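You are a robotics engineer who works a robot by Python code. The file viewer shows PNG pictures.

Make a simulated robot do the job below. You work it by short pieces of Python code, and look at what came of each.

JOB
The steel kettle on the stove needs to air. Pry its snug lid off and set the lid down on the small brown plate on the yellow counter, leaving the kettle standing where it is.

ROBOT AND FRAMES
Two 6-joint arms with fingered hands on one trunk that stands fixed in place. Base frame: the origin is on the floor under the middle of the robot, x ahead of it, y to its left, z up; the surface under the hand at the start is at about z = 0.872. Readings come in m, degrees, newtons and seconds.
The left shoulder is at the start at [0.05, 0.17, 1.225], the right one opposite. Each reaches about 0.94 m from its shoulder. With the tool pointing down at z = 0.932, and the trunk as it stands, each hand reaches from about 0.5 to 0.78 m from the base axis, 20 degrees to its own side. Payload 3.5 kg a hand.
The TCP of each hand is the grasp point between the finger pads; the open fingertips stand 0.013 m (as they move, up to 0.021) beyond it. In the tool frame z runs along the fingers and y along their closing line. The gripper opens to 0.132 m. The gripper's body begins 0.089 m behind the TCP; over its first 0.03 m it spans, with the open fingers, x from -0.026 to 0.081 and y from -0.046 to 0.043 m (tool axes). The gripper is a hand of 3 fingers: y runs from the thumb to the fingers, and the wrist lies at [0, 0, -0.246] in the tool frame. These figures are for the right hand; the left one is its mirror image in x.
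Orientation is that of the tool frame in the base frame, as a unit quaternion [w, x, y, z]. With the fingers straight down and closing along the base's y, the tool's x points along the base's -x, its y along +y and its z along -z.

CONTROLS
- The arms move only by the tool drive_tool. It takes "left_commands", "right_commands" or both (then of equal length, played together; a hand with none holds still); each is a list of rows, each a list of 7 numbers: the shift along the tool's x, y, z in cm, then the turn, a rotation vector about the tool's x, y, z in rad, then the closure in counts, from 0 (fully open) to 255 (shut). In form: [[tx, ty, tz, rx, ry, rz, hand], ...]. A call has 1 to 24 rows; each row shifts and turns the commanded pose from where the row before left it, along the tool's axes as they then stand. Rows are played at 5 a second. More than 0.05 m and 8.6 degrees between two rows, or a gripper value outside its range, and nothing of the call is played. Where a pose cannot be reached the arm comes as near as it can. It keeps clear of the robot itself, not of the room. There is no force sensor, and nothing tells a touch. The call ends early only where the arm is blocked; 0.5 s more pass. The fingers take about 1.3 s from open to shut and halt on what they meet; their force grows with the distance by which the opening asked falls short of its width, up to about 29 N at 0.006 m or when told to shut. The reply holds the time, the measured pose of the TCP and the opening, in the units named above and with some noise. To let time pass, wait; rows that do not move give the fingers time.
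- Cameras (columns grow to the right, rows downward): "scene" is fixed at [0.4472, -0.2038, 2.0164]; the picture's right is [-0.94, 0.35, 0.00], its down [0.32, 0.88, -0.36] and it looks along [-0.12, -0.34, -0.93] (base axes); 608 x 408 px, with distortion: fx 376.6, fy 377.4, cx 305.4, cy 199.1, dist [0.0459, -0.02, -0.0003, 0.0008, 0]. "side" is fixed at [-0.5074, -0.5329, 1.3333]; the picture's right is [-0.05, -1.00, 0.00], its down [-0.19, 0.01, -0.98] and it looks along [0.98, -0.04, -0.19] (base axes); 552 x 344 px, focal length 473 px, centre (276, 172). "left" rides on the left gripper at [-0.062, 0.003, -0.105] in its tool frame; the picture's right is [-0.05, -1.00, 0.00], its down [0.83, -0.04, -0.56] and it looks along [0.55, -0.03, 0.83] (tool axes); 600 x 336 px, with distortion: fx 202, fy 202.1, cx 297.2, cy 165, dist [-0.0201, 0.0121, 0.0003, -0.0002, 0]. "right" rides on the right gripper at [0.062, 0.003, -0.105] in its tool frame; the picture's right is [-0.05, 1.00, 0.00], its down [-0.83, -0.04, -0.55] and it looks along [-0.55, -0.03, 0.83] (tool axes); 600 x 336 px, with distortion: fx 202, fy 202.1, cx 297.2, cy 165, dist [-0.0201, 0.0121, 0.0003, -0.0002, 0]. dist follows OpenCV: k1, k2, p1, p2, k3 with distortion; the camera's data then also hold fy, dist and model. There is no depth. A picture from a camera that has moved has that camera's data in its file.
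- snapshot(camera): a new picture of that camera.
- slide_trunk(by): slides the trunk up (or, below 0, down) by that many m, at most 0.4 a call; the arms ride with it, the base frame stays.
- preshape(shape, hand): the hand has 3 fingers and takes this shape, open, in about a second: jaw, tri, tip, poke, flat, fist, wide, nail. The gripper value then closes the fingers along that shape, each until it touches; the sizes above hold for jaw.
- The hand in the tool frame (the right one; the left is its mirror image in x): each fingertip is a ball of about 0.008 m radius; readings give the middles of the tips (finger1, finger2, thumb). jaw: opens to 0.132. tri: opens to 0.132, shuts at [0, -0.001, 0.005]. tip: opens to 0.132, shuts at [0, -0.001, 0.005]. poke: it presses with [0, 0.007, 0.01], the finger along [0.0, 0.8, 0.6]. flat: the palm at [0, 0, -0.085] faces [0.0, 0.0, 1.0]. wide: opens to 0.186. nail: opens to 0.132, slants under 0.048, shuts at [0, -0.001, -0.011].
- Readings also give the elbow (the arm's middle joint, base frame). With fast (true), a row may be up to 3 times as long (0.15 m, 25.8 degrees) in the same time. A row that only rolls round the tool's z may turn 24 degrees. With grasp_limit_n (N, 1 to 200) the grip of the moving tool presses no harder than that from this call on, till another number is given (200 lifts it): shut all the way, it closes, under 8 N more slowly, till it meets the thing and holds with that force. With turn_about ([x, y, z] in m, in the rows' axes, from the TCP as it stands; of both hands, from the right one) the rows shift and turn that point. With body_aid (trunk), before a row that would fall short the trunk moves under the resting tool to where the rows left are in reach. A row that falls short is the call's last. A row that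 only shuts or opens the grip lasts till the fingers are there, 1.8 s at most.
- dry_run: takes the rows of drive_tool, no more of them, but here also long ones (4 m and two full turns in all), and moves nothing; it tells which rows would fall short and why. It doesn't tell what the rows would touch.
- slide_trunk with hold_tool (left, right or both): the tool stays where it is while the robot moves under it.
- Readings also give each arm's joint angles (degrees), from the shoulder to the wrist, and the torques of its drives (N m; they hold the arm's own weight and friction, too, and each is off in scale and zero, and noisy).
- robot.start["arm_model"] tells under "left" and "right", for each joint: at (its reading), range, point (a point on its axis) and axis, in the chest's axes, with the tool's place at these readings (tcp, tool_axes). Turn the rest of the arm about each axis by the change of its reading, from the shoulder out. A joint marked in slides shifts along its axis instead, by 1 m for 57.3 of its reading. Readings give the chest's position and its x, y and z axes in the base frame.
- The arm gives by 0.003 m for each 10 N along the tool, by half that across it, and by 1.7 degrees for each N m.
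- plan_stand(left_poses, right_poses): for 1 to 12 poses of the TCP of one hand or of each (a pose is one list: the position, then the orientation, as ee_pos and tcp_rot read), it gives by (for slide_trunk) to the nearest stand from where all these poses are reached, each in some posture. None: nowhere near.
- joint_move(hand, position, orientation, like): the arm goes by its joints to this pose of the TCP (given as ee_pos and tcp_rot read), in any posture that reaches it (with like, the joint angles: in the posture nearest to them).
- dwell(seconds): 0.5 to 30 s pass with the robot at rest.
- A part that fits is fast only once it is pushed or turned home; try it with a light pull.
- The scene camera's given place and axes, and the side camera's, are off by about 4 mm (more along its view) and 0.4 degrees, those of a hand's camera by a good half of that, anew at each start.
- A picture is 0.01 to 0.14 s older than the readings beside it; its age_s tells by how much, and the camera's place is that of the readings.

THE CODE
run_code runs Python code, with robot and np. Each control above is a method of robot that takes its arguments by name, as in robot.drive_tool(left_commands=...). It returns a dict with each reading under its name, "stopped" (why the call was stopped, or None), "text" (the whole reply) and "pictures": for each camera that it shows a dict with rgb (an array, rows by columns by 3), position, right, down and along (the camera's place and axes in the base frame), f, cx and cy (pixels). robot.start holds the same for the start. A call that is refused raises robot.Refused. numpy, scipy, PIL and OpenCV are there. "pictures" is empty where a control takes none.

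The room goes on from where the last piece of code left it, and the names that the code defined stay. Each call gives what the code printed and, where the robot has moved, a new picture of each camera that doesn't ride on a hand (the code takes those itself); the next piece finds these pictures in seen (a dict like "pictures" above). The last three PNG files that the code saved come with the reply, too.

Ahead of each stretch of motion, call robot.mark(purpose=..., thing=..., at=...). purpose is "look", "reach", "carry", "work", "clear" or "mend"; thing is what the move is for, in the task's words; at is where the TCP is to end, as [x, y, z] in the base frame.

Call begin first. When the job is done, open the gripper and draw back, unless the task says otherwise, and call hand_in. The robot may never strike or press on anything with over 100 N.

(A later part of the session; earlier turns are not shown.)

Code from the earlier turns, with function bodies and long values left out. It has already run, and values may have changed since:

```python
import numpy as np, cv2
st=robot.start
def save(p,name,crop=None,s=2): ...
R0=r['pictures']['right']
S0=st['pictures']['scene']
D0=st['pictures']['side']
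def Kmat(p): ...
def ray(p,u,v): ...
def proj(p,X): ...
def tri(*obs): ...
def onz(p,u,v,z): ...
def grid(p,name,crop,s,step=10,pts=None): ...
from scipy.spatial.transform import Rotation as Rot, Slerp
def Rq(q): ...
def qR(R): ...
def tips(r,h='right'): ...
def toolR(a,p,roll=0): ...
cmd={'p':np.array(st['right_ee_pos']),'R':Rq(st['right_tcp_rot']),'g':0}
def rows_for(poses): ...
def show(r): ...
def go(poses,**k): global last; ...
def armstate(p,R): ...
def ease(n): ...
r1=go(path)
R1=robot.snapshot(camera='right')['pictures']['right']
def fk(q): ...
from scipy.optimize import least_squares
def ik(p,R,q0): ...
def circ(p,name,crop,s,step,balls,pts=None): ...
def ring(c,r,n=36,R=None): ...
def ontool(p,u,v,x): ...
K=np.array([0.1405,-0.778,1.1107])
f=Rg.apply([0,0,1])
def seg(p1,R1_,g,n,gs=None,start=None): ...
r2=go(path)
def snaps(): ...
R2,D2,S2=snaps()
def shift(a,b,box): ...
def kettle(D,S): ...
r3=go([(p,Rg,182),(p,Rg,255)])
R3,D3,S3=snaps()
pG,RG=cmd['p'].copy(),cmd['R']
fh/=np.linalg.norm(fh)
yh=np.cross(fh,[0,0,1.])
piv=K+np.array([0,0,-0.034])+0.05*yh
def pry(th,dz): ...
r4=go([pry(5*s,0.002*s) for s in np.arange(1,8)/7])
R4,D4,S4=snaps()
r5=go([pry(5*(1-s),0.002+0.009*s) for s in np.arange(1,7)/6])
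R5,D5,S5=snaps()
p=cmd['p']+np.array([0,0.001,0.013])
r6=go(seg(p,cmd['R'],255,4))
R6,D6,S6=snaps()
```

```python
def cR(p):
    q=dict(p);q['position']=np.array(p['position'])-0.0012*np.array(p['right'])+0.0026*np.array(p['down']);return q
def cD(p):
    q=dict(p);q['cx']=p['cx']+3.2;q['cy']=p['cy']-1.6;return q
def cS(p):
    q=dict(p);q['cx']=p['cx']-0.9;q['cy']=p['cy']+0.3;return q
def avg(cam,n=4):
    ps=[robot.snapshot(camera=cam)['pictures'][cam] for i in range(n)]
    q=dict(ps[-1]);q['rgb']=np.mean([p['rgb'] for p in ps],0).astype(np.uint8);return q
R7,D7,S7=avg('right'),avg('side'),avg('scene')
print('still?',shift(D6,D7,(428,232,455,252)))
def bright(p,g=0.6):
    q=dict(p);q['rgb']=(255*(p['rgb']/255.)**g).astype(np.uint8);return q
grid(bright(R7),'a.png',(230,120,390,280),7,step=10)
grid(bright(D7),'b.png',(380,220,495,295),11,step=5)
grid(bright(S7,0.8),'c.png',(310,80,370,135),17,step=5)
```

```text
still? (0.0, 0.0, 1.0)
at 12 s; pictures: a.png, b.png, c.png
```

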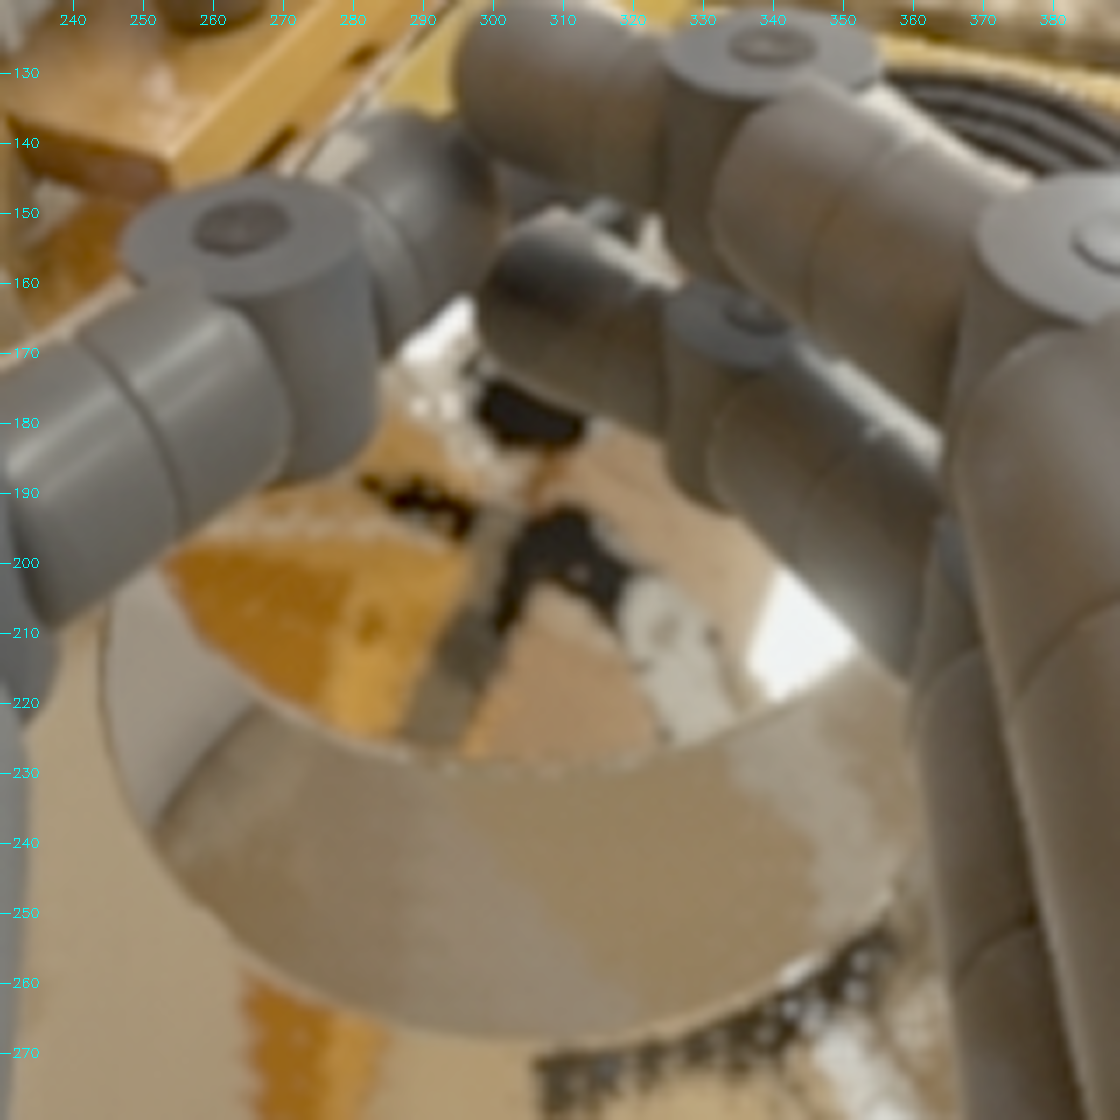

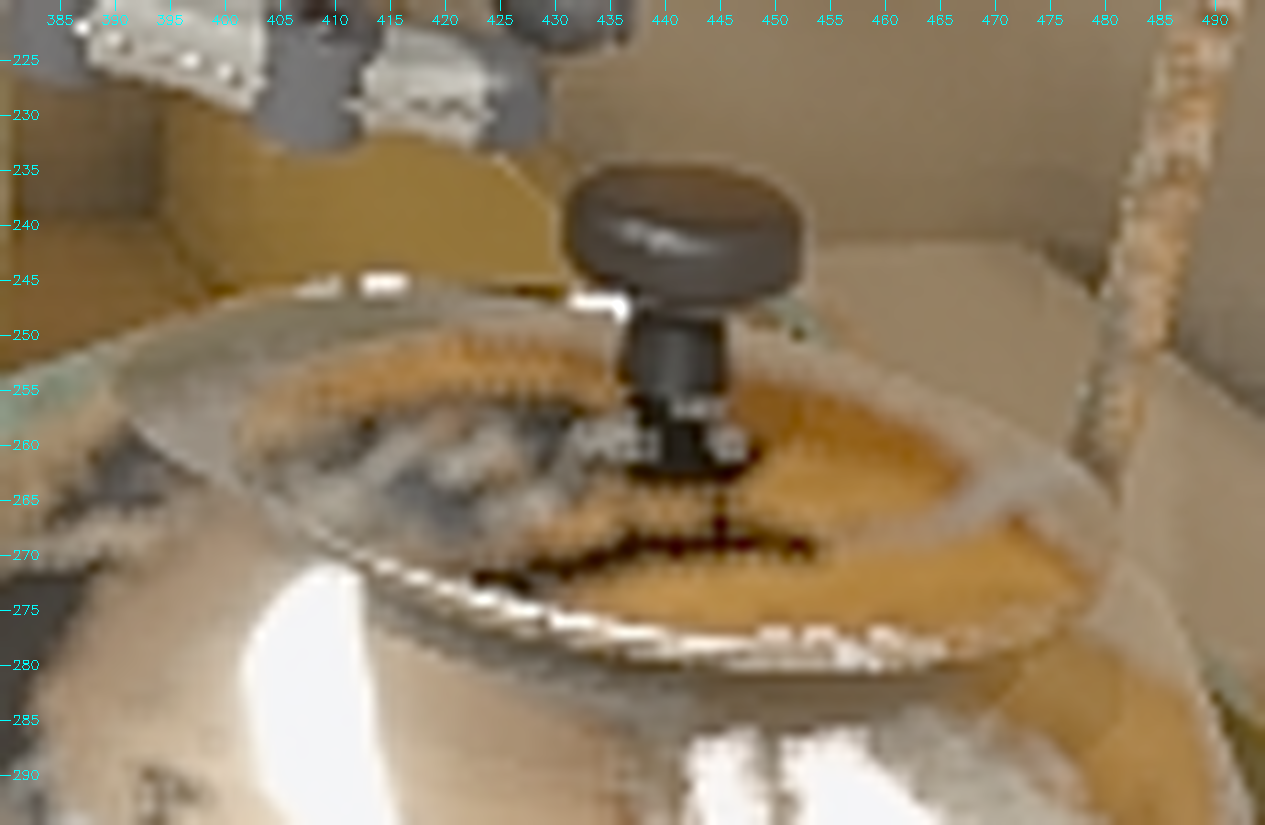

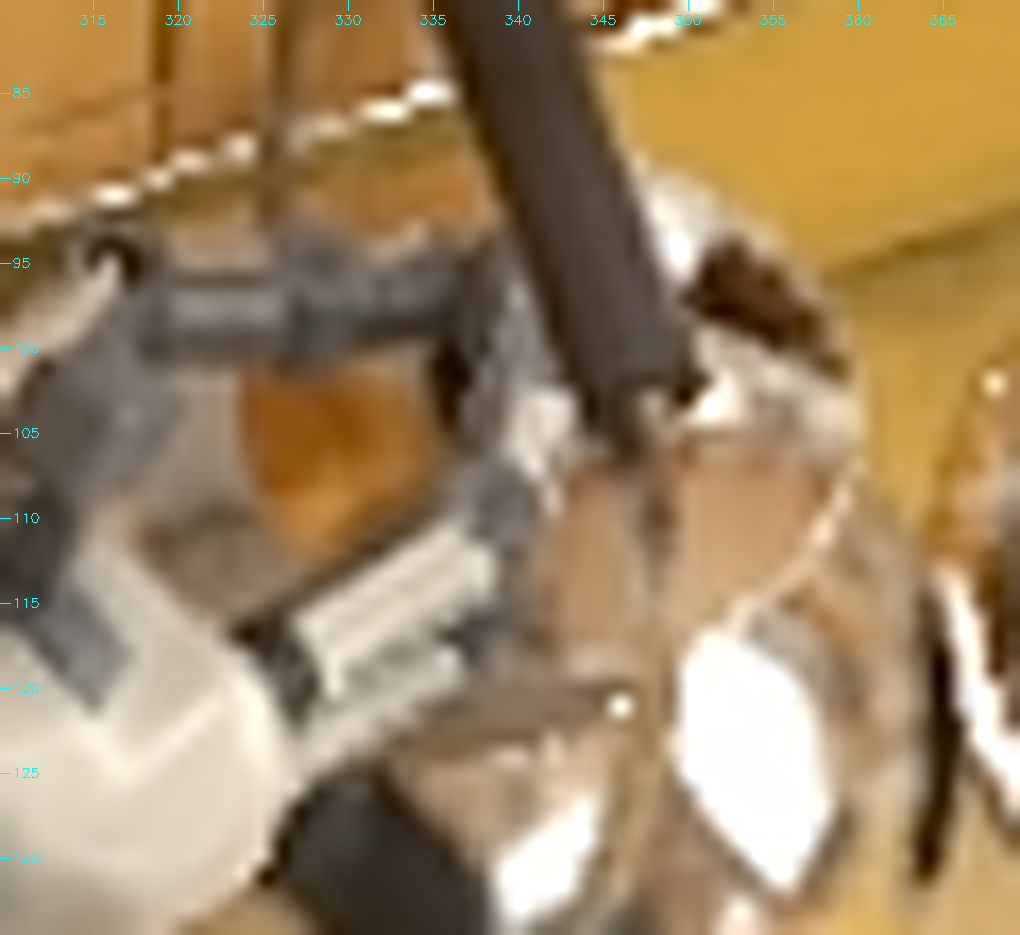

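```python
def fit_rim(obs,knobobs,x0,fix=None):
    # x: centre(3), tilt(2), r, h
    def model(x):
        Q=Rot.from_rotvec([x[3],x[4],0]);r,h=(x[5],x[6]) if fix is None else fix
        return x[:3],Q,r,h
    def res(x):
        c,Q,r,h=model(x);pts=ring(c,r,720,Q);out=[]
        for p,uvs,w in obs:
            pr=proj(p,pts)
            for uv in uvs:
                d=np.linalg.norm(pr-uv,axis=1);i=d.argmin();t=pr[(i+1)%720]-pr[i-1];t/=np.linalg.norm(t)
                e=np.array(uv)-pr[i];out.append(w*(e[0]*t[1]-e[1]*t[0]))
        for p,uv,w in knobobs: out+=list(w*(proj(p,c+Q.apply([0,0,h]))[0]-uv))
        return np.array(out)
    s=least_squares(res,x0,x_scale=0.01,diff_step=None)
    c,Q,r,h=model(s.x);print('rms',np.sqrt(np.mean(s.fun**2)),'c',c,'tilt',np.degrees(s.x[3:5]),'r,h',r,h,'knob',c+Q.apply([0,0,h]))
    return c,Q,r,h
o0=[(cR(R1),[(252.5,140),(258,149),(270,157),(285,161.5),(300,163),(315,162),(330,157),(343,148),(348.5,137)],1),
    (cD(D0),[(388.5,255),(395,261),(405,265),(420,268.5),(435,269.8),(450,268.5),(462,264)],1),
    (cS(S0),[(317,111),(322,119),(330,123.5),(338,124.3),(346,121.5)],1),
    (cR(R2),[(238,215),(246,232),(262,245),(285,254),(305,256.5),(330,254),(355,243),(372,225),(380,208)],.6)]
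k0=[(cR(R1),(299.7,101.8),1),(cD(D0),(427,234.8),2),(cS(S0),(335.7,102.2),2),(cR(R2),(301,148.3),1)]
c0,Q0,rl,hl=fit_rim(o0,k0,np.r_[K-[0,0,.034],0,0,.05,.034])
o1=[(cR(R7),[(253,201),(258,210),(270,220),(285,227),(305,229.5),(325,227),(340,221),(352,214)],.7),
    (cD(D7),[(401,261),(406,267),(415,271.5),(425,275),(440,278.7),(455,280.2),(468,279.5),(477,276),(480.5,272)],1),
    (cS(S7),[(323.5,104),(326,111),(335,118),(345,119),(353,115.5),(358,110.5),(360.3,104),(358,96),(352,90.5)],1)]
k1=[(cD(D7),(441.5,241.2),2)]
c1,Q1,_,_=fit_rim(o1,k1,np.r_[0.12,-0.795,1.077,0,0],fix=(rl,hl))
K1=c1+Q1.apply([0,0,hl])
pts=np.vstack([ring(c1,rl,60,Q1),ring(K1,0.014,24,Q1),K1])
grid(cR(bright(R7)),'a.png',(230,120,390,280),6,step=10,pts=pts)
grid(cD(bright(D7)),'b.png',(380,220,495,295),9,step=5,pts=pts)
grid(cS(bright(S7,0.8)),'c.png',(310,80,370,135),14,step=5,pts=pts)
```

```text
rms 0.627347256812945 c [ 0.1402 -0.7776  1.0785] tilt [-0.1825  0.523 ] r,h 0.052881067407163314 0.03220020737508193 knob [ 0.1405 -0.7775  1.1107]
rms 0.5822846446183421 c [ 0.1134 -0.7884  1.0773] tilt [ 1.2127 -0.8285] r,h 0.052881067407163314 0.03220020737508193 knob [ 0.1129 -0.7891  1.1094]
at 12 s; pictures: a.png, b.png, c.png
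```

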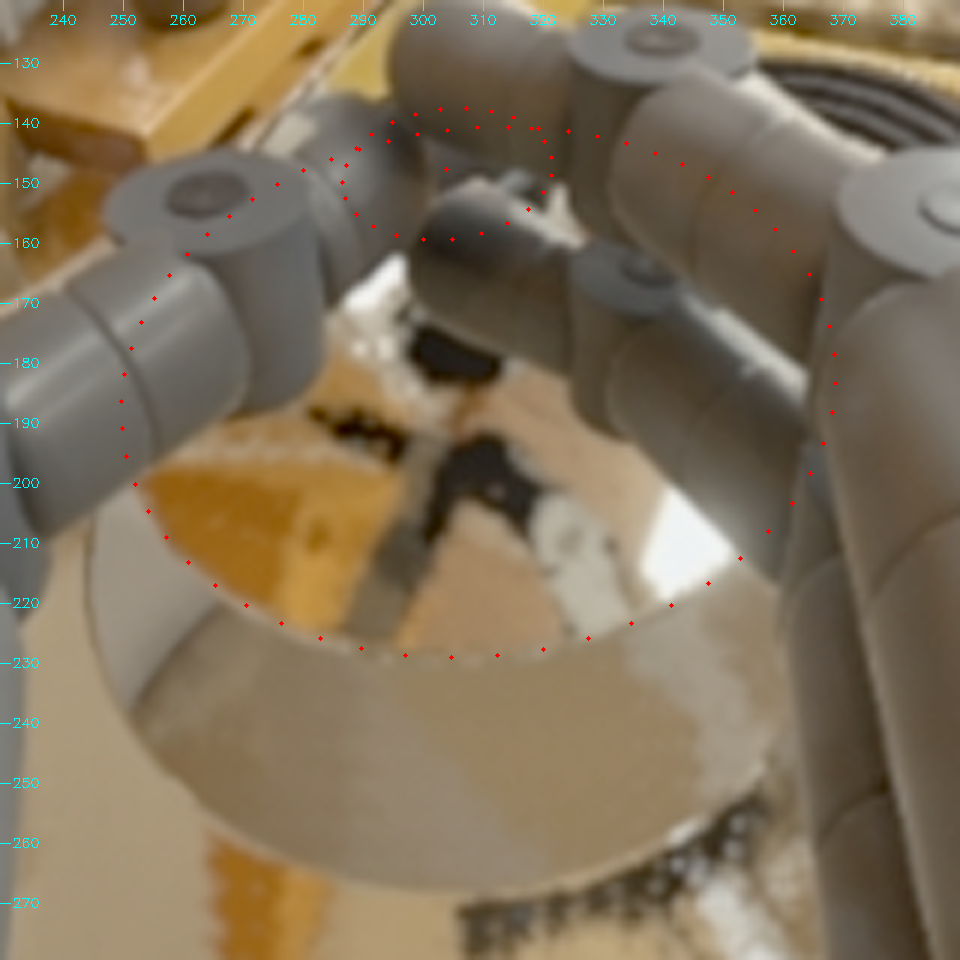

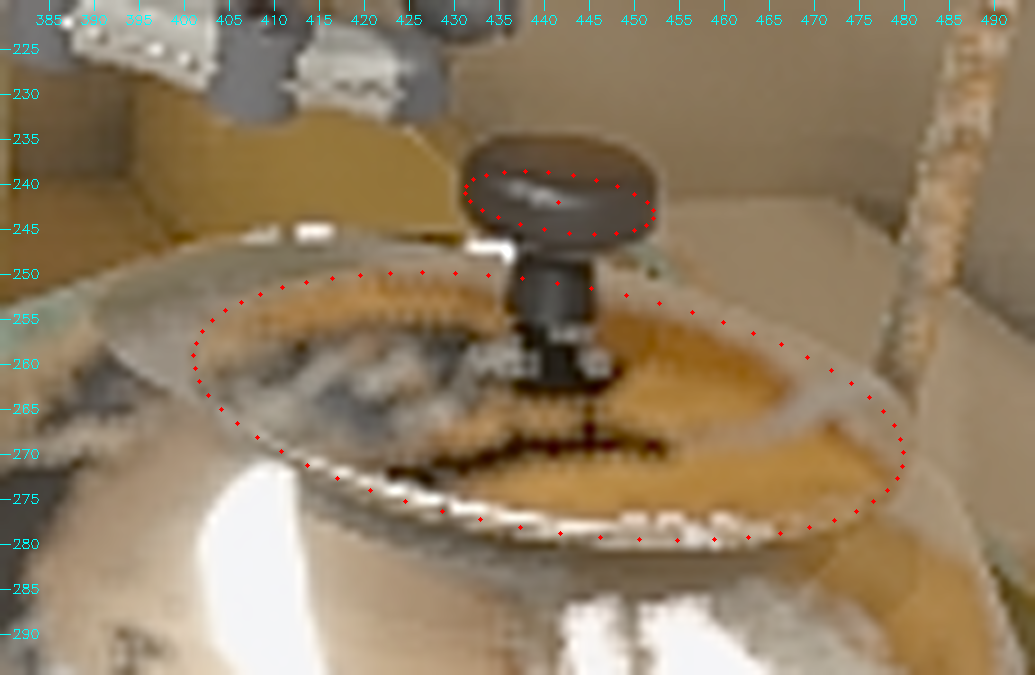

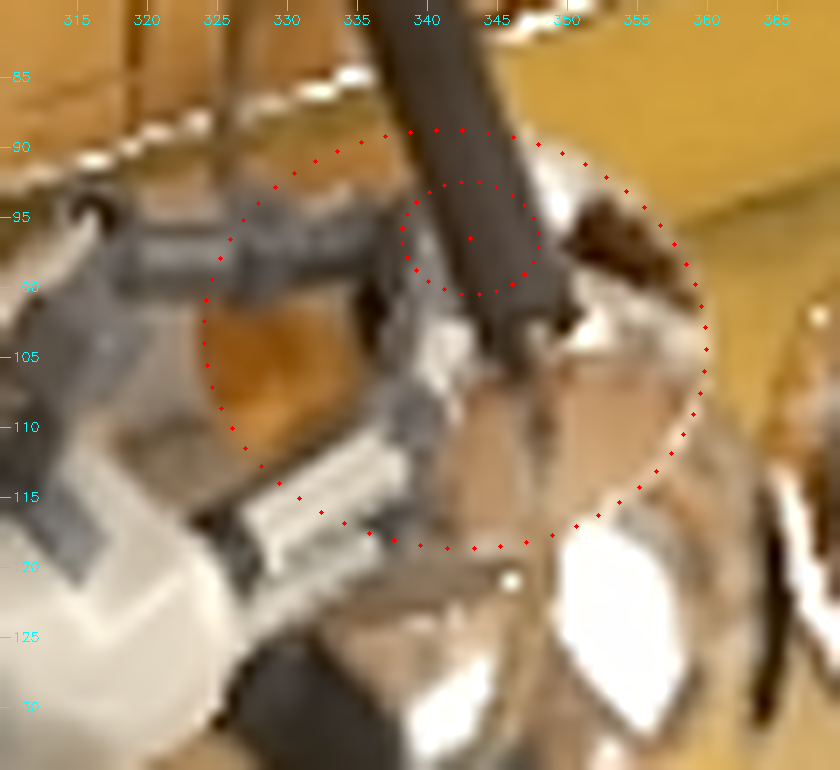

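```python
K1=np.array([0.1129,-0.7891,1.110])
Rg2=toolR(62,9,3.0)
G2=K1-Rg2.apply([0.0003,0.001,0.0015])
bias=np.array([0.0011,0.0,-0.0006])   # measured minus commanded, as seen so far
G2c=G2-bias
print(G2,ik(G2,Rg2,r6['right_joint angles']),ik(G2+[0,0,.012],Rg2,r6['right_joint angles']))
p0=cmd['p'].copy();sl=Slerp([0,1],Rot.concatenate([cmd['R'],Rg2]))
sh=[0,0.02,0.1,0.25,0.45,0.67,0.85,0.96,1];sv=[0.15,0.4,0.65,0.85,0.96,1,1,1,1]
path=[(p0+(G2c-p0)*np.array([a,a,b]),sl(b),168) for a,b in zip(sh,sv)]
robot.mark(purpose='mend',thing='kettle lid knob',at=[float(x) for x in G2])
r8=go(path)
R8,D8,S8=snaps();kettle(D8,S8);print('knob',shift(D7,D8,(438,234,455,252)))
T=tips(r8);print('knob in tool',Rq(r8['right_tcp_rot']).inv().apply(K1-np.array(r8['right_ee_pos'])))
grid(cR(R8),'a.png',(200,90,420,280),5,step=10,pts=np.vstack([T,K1]))
grid(cD(D8),'b.png',(340,150,500,290),8,pts=np.vstack([T,K1]))
```

```text
[ 0.1147 -0.7893  1.11  ] [  61.    82.4    0.     9.3  -80.9  -89.8 -169.4] [  61.    83.6    0.     9.2  -80.9  -90.  -170.5]
t 14.6 stopped None pos [0.1144, -0.7892, 1.1115] w 0.0437
 err mm [0.7815 0.0819 0.9096] deg [ 0.3529 -0.1225  0.1188]
 tips [[0.0118, 0.0299, 0.0039], [-0.0118, 0.031, 0.0059], [0.0001, -0.0308, 0.0041]]
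 q [61.1, 82.8, 0.0, 9.2, -80.7, -89.7, -169.9] tau [0.01, 10.76, -1.89, -4.21, -0.5, 0.07, 0.26] chest [0.0009, -0.0012, 1.2244]
side: handle end (0.0, 0.0, 1.0) spout (-0.2, -0.2, 0.91) | scene: handle (0.0, 0.0, 0.99) spout (0.0, 0.2, 0.93)
knob (9.0, 3.0, 0.93)
knob in tool [-0.0012  0.0009  0.0015]
at 15 s; pictures: scene, side, a.png, b.png
```

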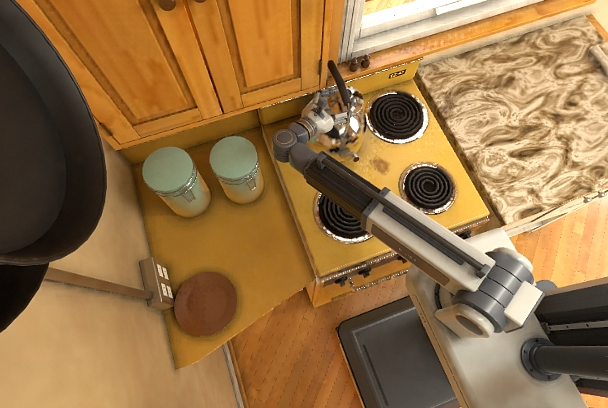

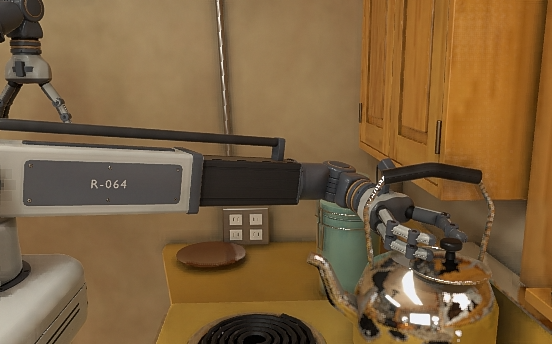

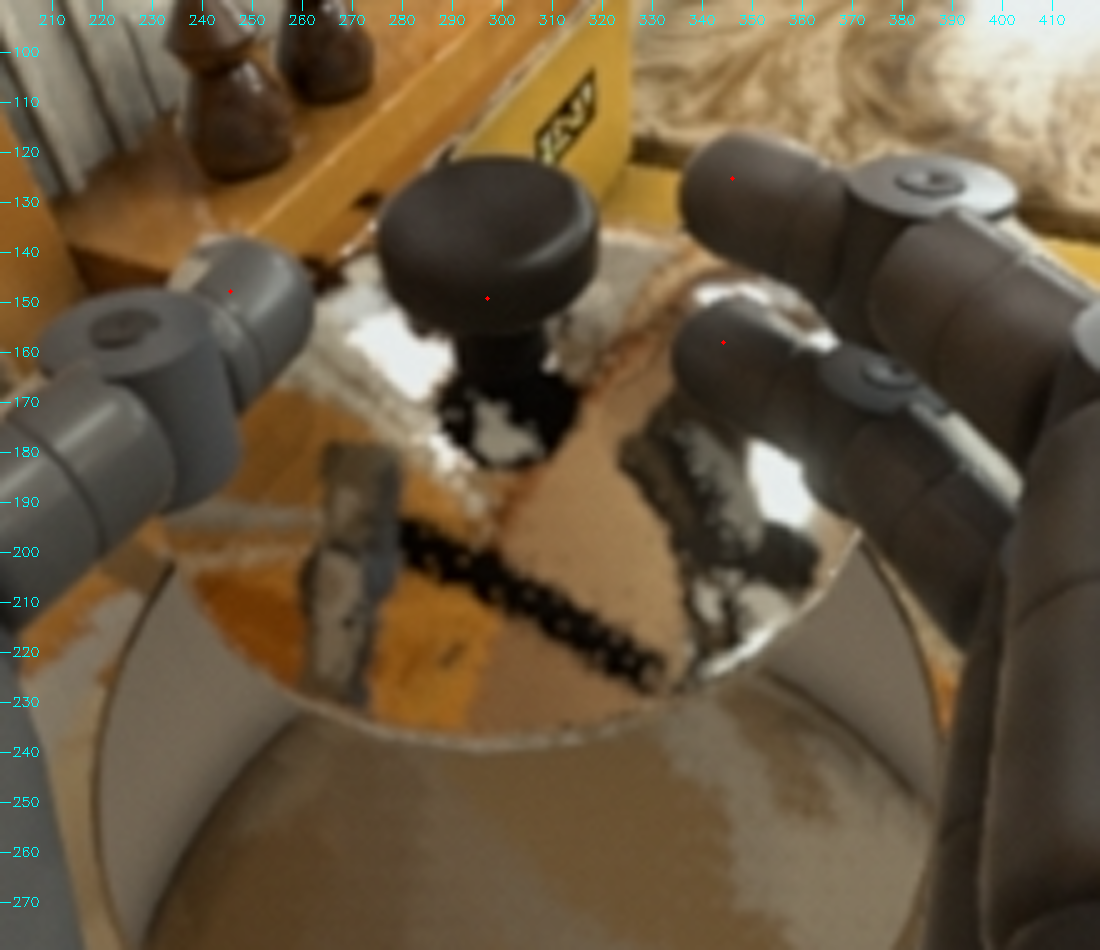

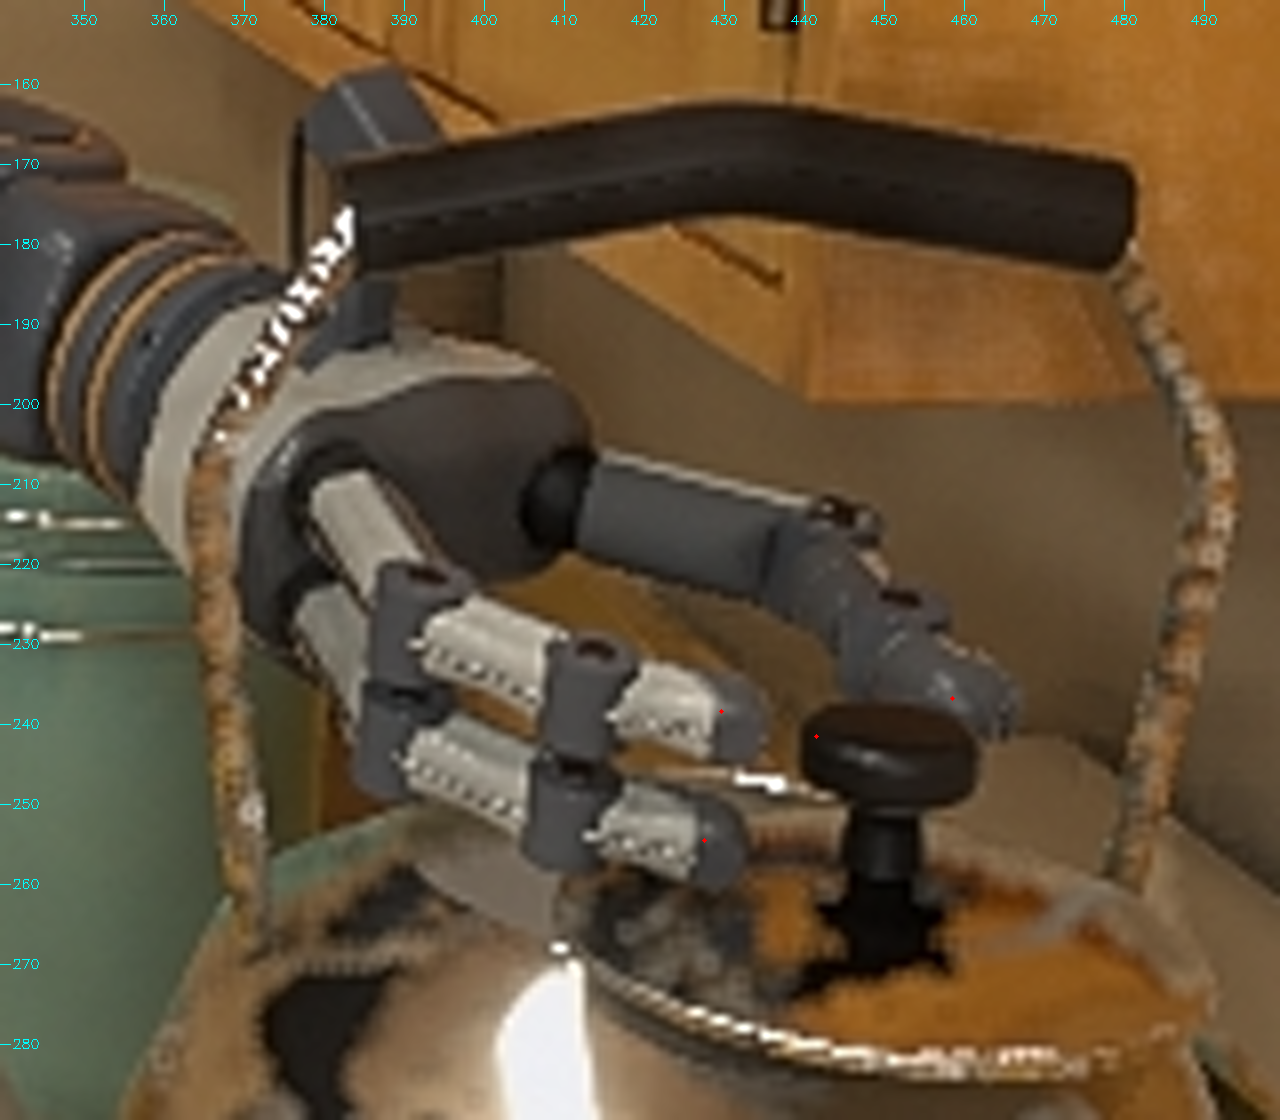

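```python
R9,D9,S9=avg('right'),avg('side'),avg('scene')
print('moving?',shift(D8,D9,(442,236,464,253)),shift(R8,R9,(272,118,322,158)))
# hand camera in the tool frame, from the mean of the pictures so far
def camtool(p,r):
    Rm=Rq(r['right_tcp_rot']);return Rm.inv().apply(p['position']-np.array(r['right_ee_pos'])),Rm.inv().apply([p['right'],p['down'],p['along']])
for p,r in ((R0,st),(R1,r1),(R2,r2),(R3,r3),(R4,r4),(R6,r6),(R8,r8)): print(camtool(p,r)[0])
print(tri((cR(R9),297.3,139),(cD(D9),450.5,244)))
o2=[(cR(R9),[(235,202),(245,218),(260,230),(280,236.5),(298,238.5),(320,235.5),(340,228),(358,216),(372,197)],.6),
    (cD(D9),[(409,264),(413,270),(425,276),(440,280.5),(455,283),(470,283.5),(483,281),(491,274)],1)]
k2=[(cD(D9),(450.5,244),2),(cR(R9),(297.3,139),1)]
c2,Q2,_,_=fit_rim(o2,k2,np.r_[0.105,-0.795,1.077,0,0],fix=(rl,hl))
K2=c2+Q2.apply([0,0,hl])
print('knob in tool',Rq(r8['right_tcp_rot']).inv().apply(K2-np.array(r8['right_ee_pos'])),'offset',np.linalg.norm((c2-c0)[:2]))
pts=np.vstack([ring(c2,rl,60,Q2),ring(K2,0.014,24,Q2),K2,T])
grid(cR(bright(R9)),'a.png',(210,100,400,280),6,step=10,pts=pts)
grid(cD(bright(D9)),'b.png',(380,220,500,295),9,step=5,pts=pts)
grid(cS(bright(S9,0.8)),'c.png',(300,70,375,135),13,step=5,pts=pts)
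```

```text
moving? (0.0, 0.0, 1.0) (0.0, 0.0, 1.0)
[ 0.0643  0.0028 -0.1029]
[ 0.0632  0.0036 -0.1036]
[ 0.0632  0.0034 -0.1026]
[ 0.0622  0.0048 -0.1027]
[ 0.0616  0.0052 -0.1034]
[ 0.0613  0.0051 -0.1015]
[ 0.0606  0.0053 -0.1041]
(array([ 0.1015, -0.7959,  1.1095]), [0.0015, 0.0015])
rms 0.9116122706284846 c [ 0.1011 -0.7953  1.0767] tilt [0.9792 0.3024] r,h 0.052881067407163314 0.03220020737508193 knob [ 0.1013 -0.7959  1.1089]
knob in tool [-0.0002  0.0003  0.0149] offset 0.04295338172917025
at 15 s; pictures: a.png, b.png, c.png
```

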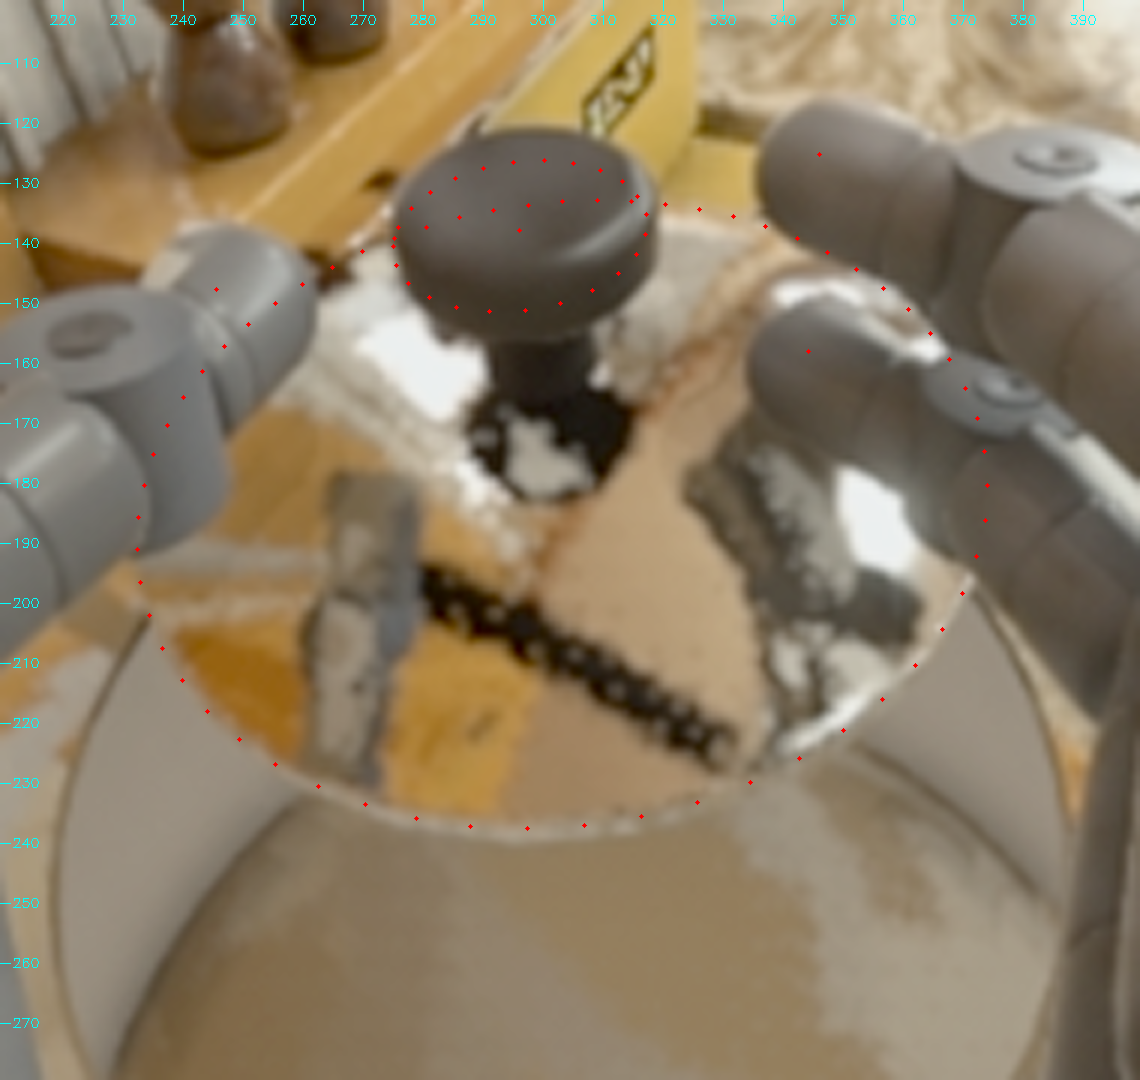

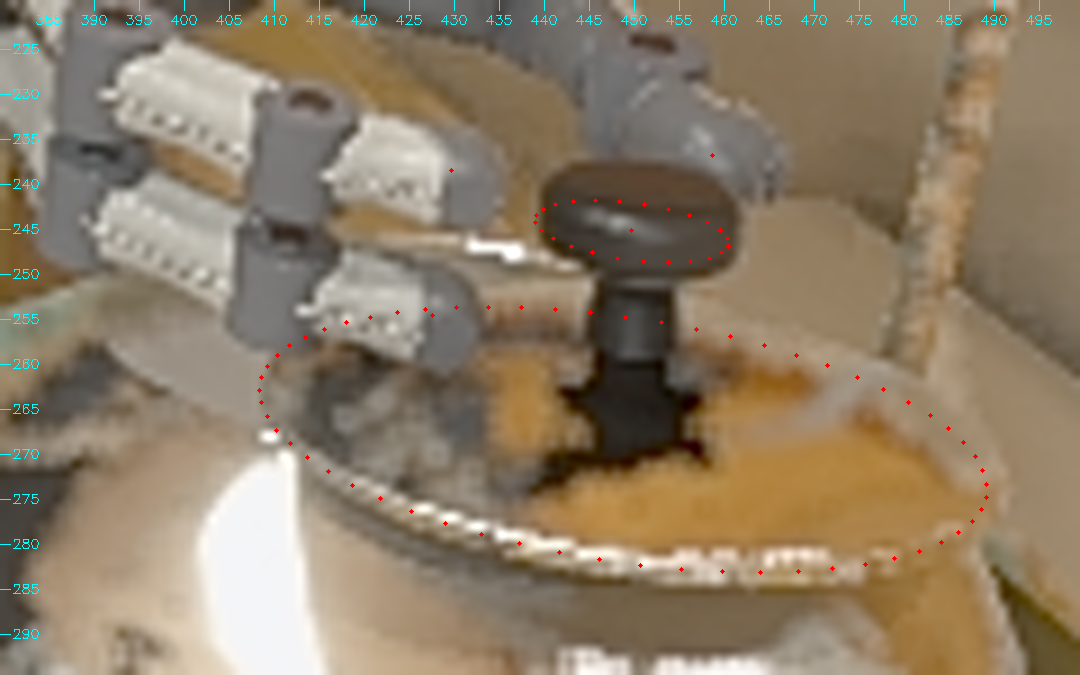

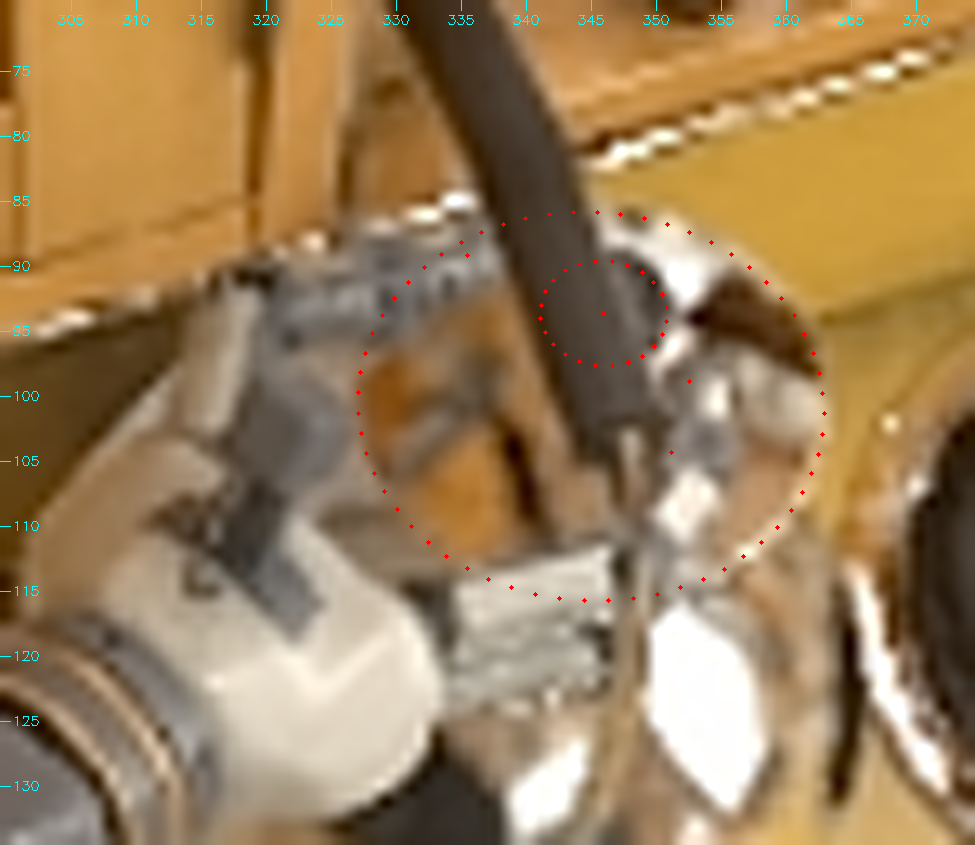

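```python
p=cmd['p']+cmd['R'].apply([0.0,0.0,0.0135])
robot.mark(purpose='mend',thing='kettle lid knob',at=[float(x) for x in p])
r10=go(seg(p,cmd['R'],168,4))
R10,D10,S10=snaps();kettle(D10,S10);print('knob',shift(D9,D10,(446,240,464,253)))
T=tips(r10);print('knob in tool',Rq(r10['right_tcp_rot']).inv().apply(K2-np.array(r10['right_ee_pos'])))
grid(cR(R10),'a.png',(200,90,420,280),5,step=10)
grid(cD(D10),'b.png',(340,150,500,290),8)
```

```text
t 15.9 stopped None pos [0.1038, -0.7949, 1.1104] w 0.0446
 err mm [1.9546 0.6417 1.9214] deg [ 0.5041  0.0004 -0.0446]
 tips [[0.0118, 0.0299, 0.0039], [-0.0115, 0.0312, 0.0041], [0.0001, -0.0308, 0.0041]]
 q [62.4, 82.6, 0.0, 9.2, -80.9, -88.5, -170.2] tau [-0.62, 8.49, -1.38, -3.08, 0.06, 0.21, 0.36] chest [0.0007, -0.001, 1.2244]
side: handle end (0.0, 0.0, 1.0) spout (-0.2, -0.2, 0.93) | scene: handle (0.0, 0.0, 0.99) spout (0.2, 0.0, 0.87)
knob (8.6, 5.0, 0.85)
knob in tool [-0.0011  0.0004  0.0029]
at 16 s; pictures: scene, side, a.png, b.png
```

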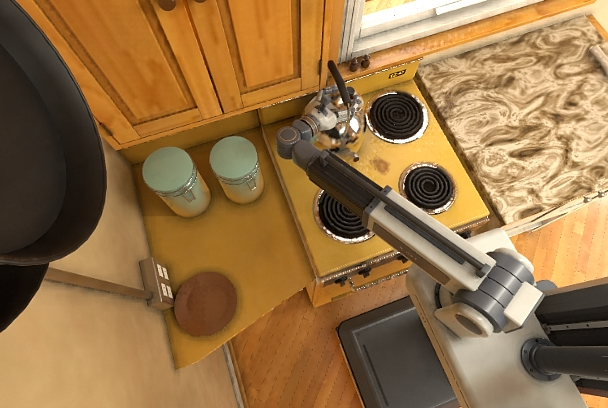

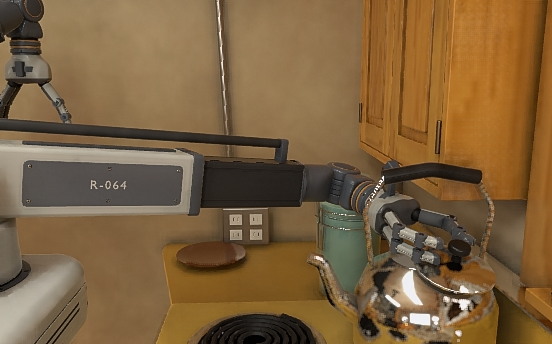

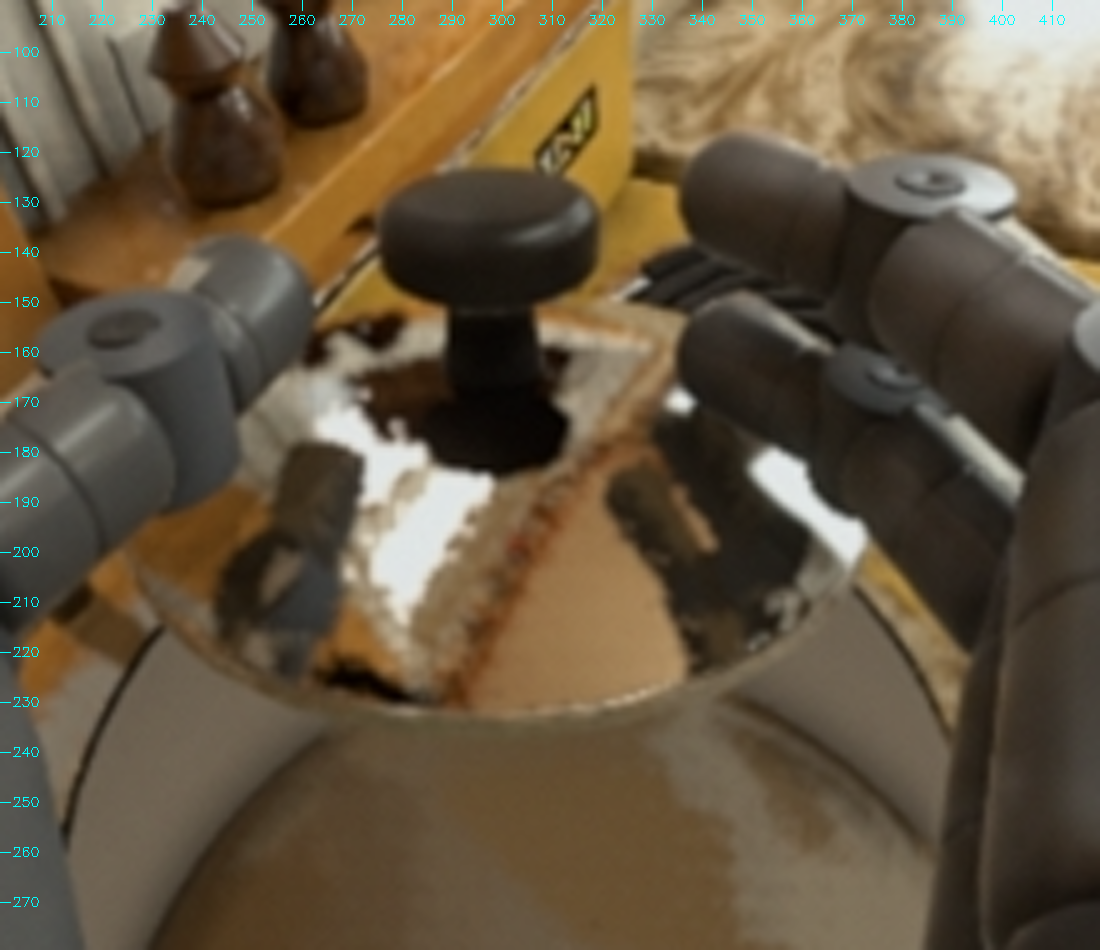

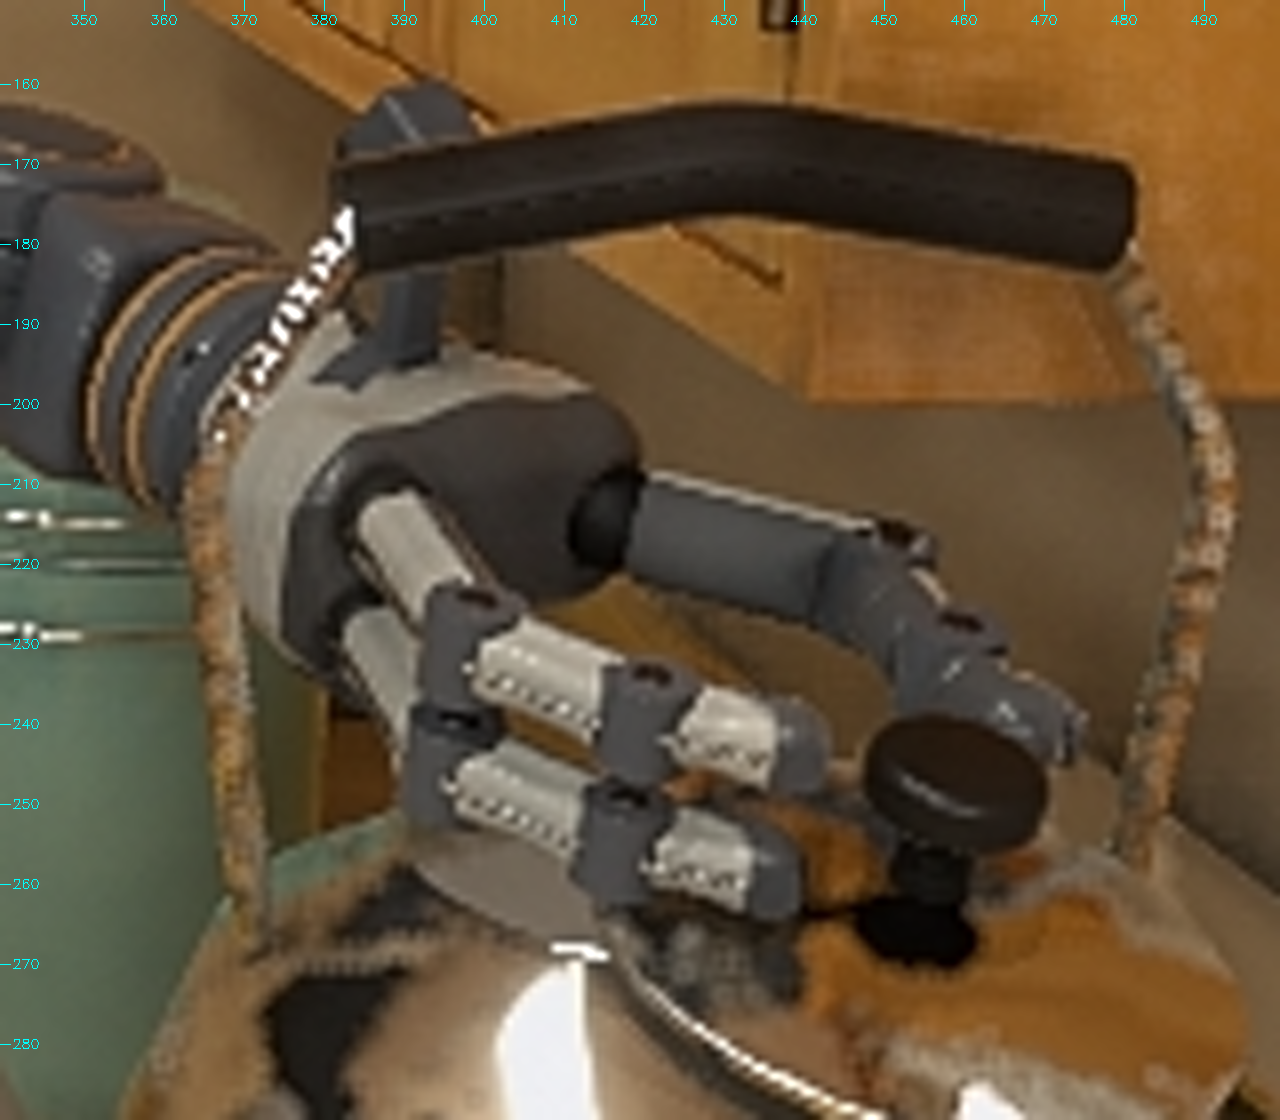

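```python
R11,D11,S11=avg('right'),avg('side'),avg('scene')
print('moving?',shift(D10,D11,(448,240,472,258)),shift(R10,R11,(272,118,322,158)))
grid(bright(R11),'a.png',(200,100,420,290),5.5,step=10)
grid(bright(D11),'b.png',(380,220,510,310),10,step=5)
grid(bright(S11,0.8),'c.png',(300,70,375,135),14,step=5)
```

```text
moving? (-0.6, -0.6, 0.94) (-0.2, 0.2, 0.92)
at 16 s; pictures: a.png, b.png, c.png
```

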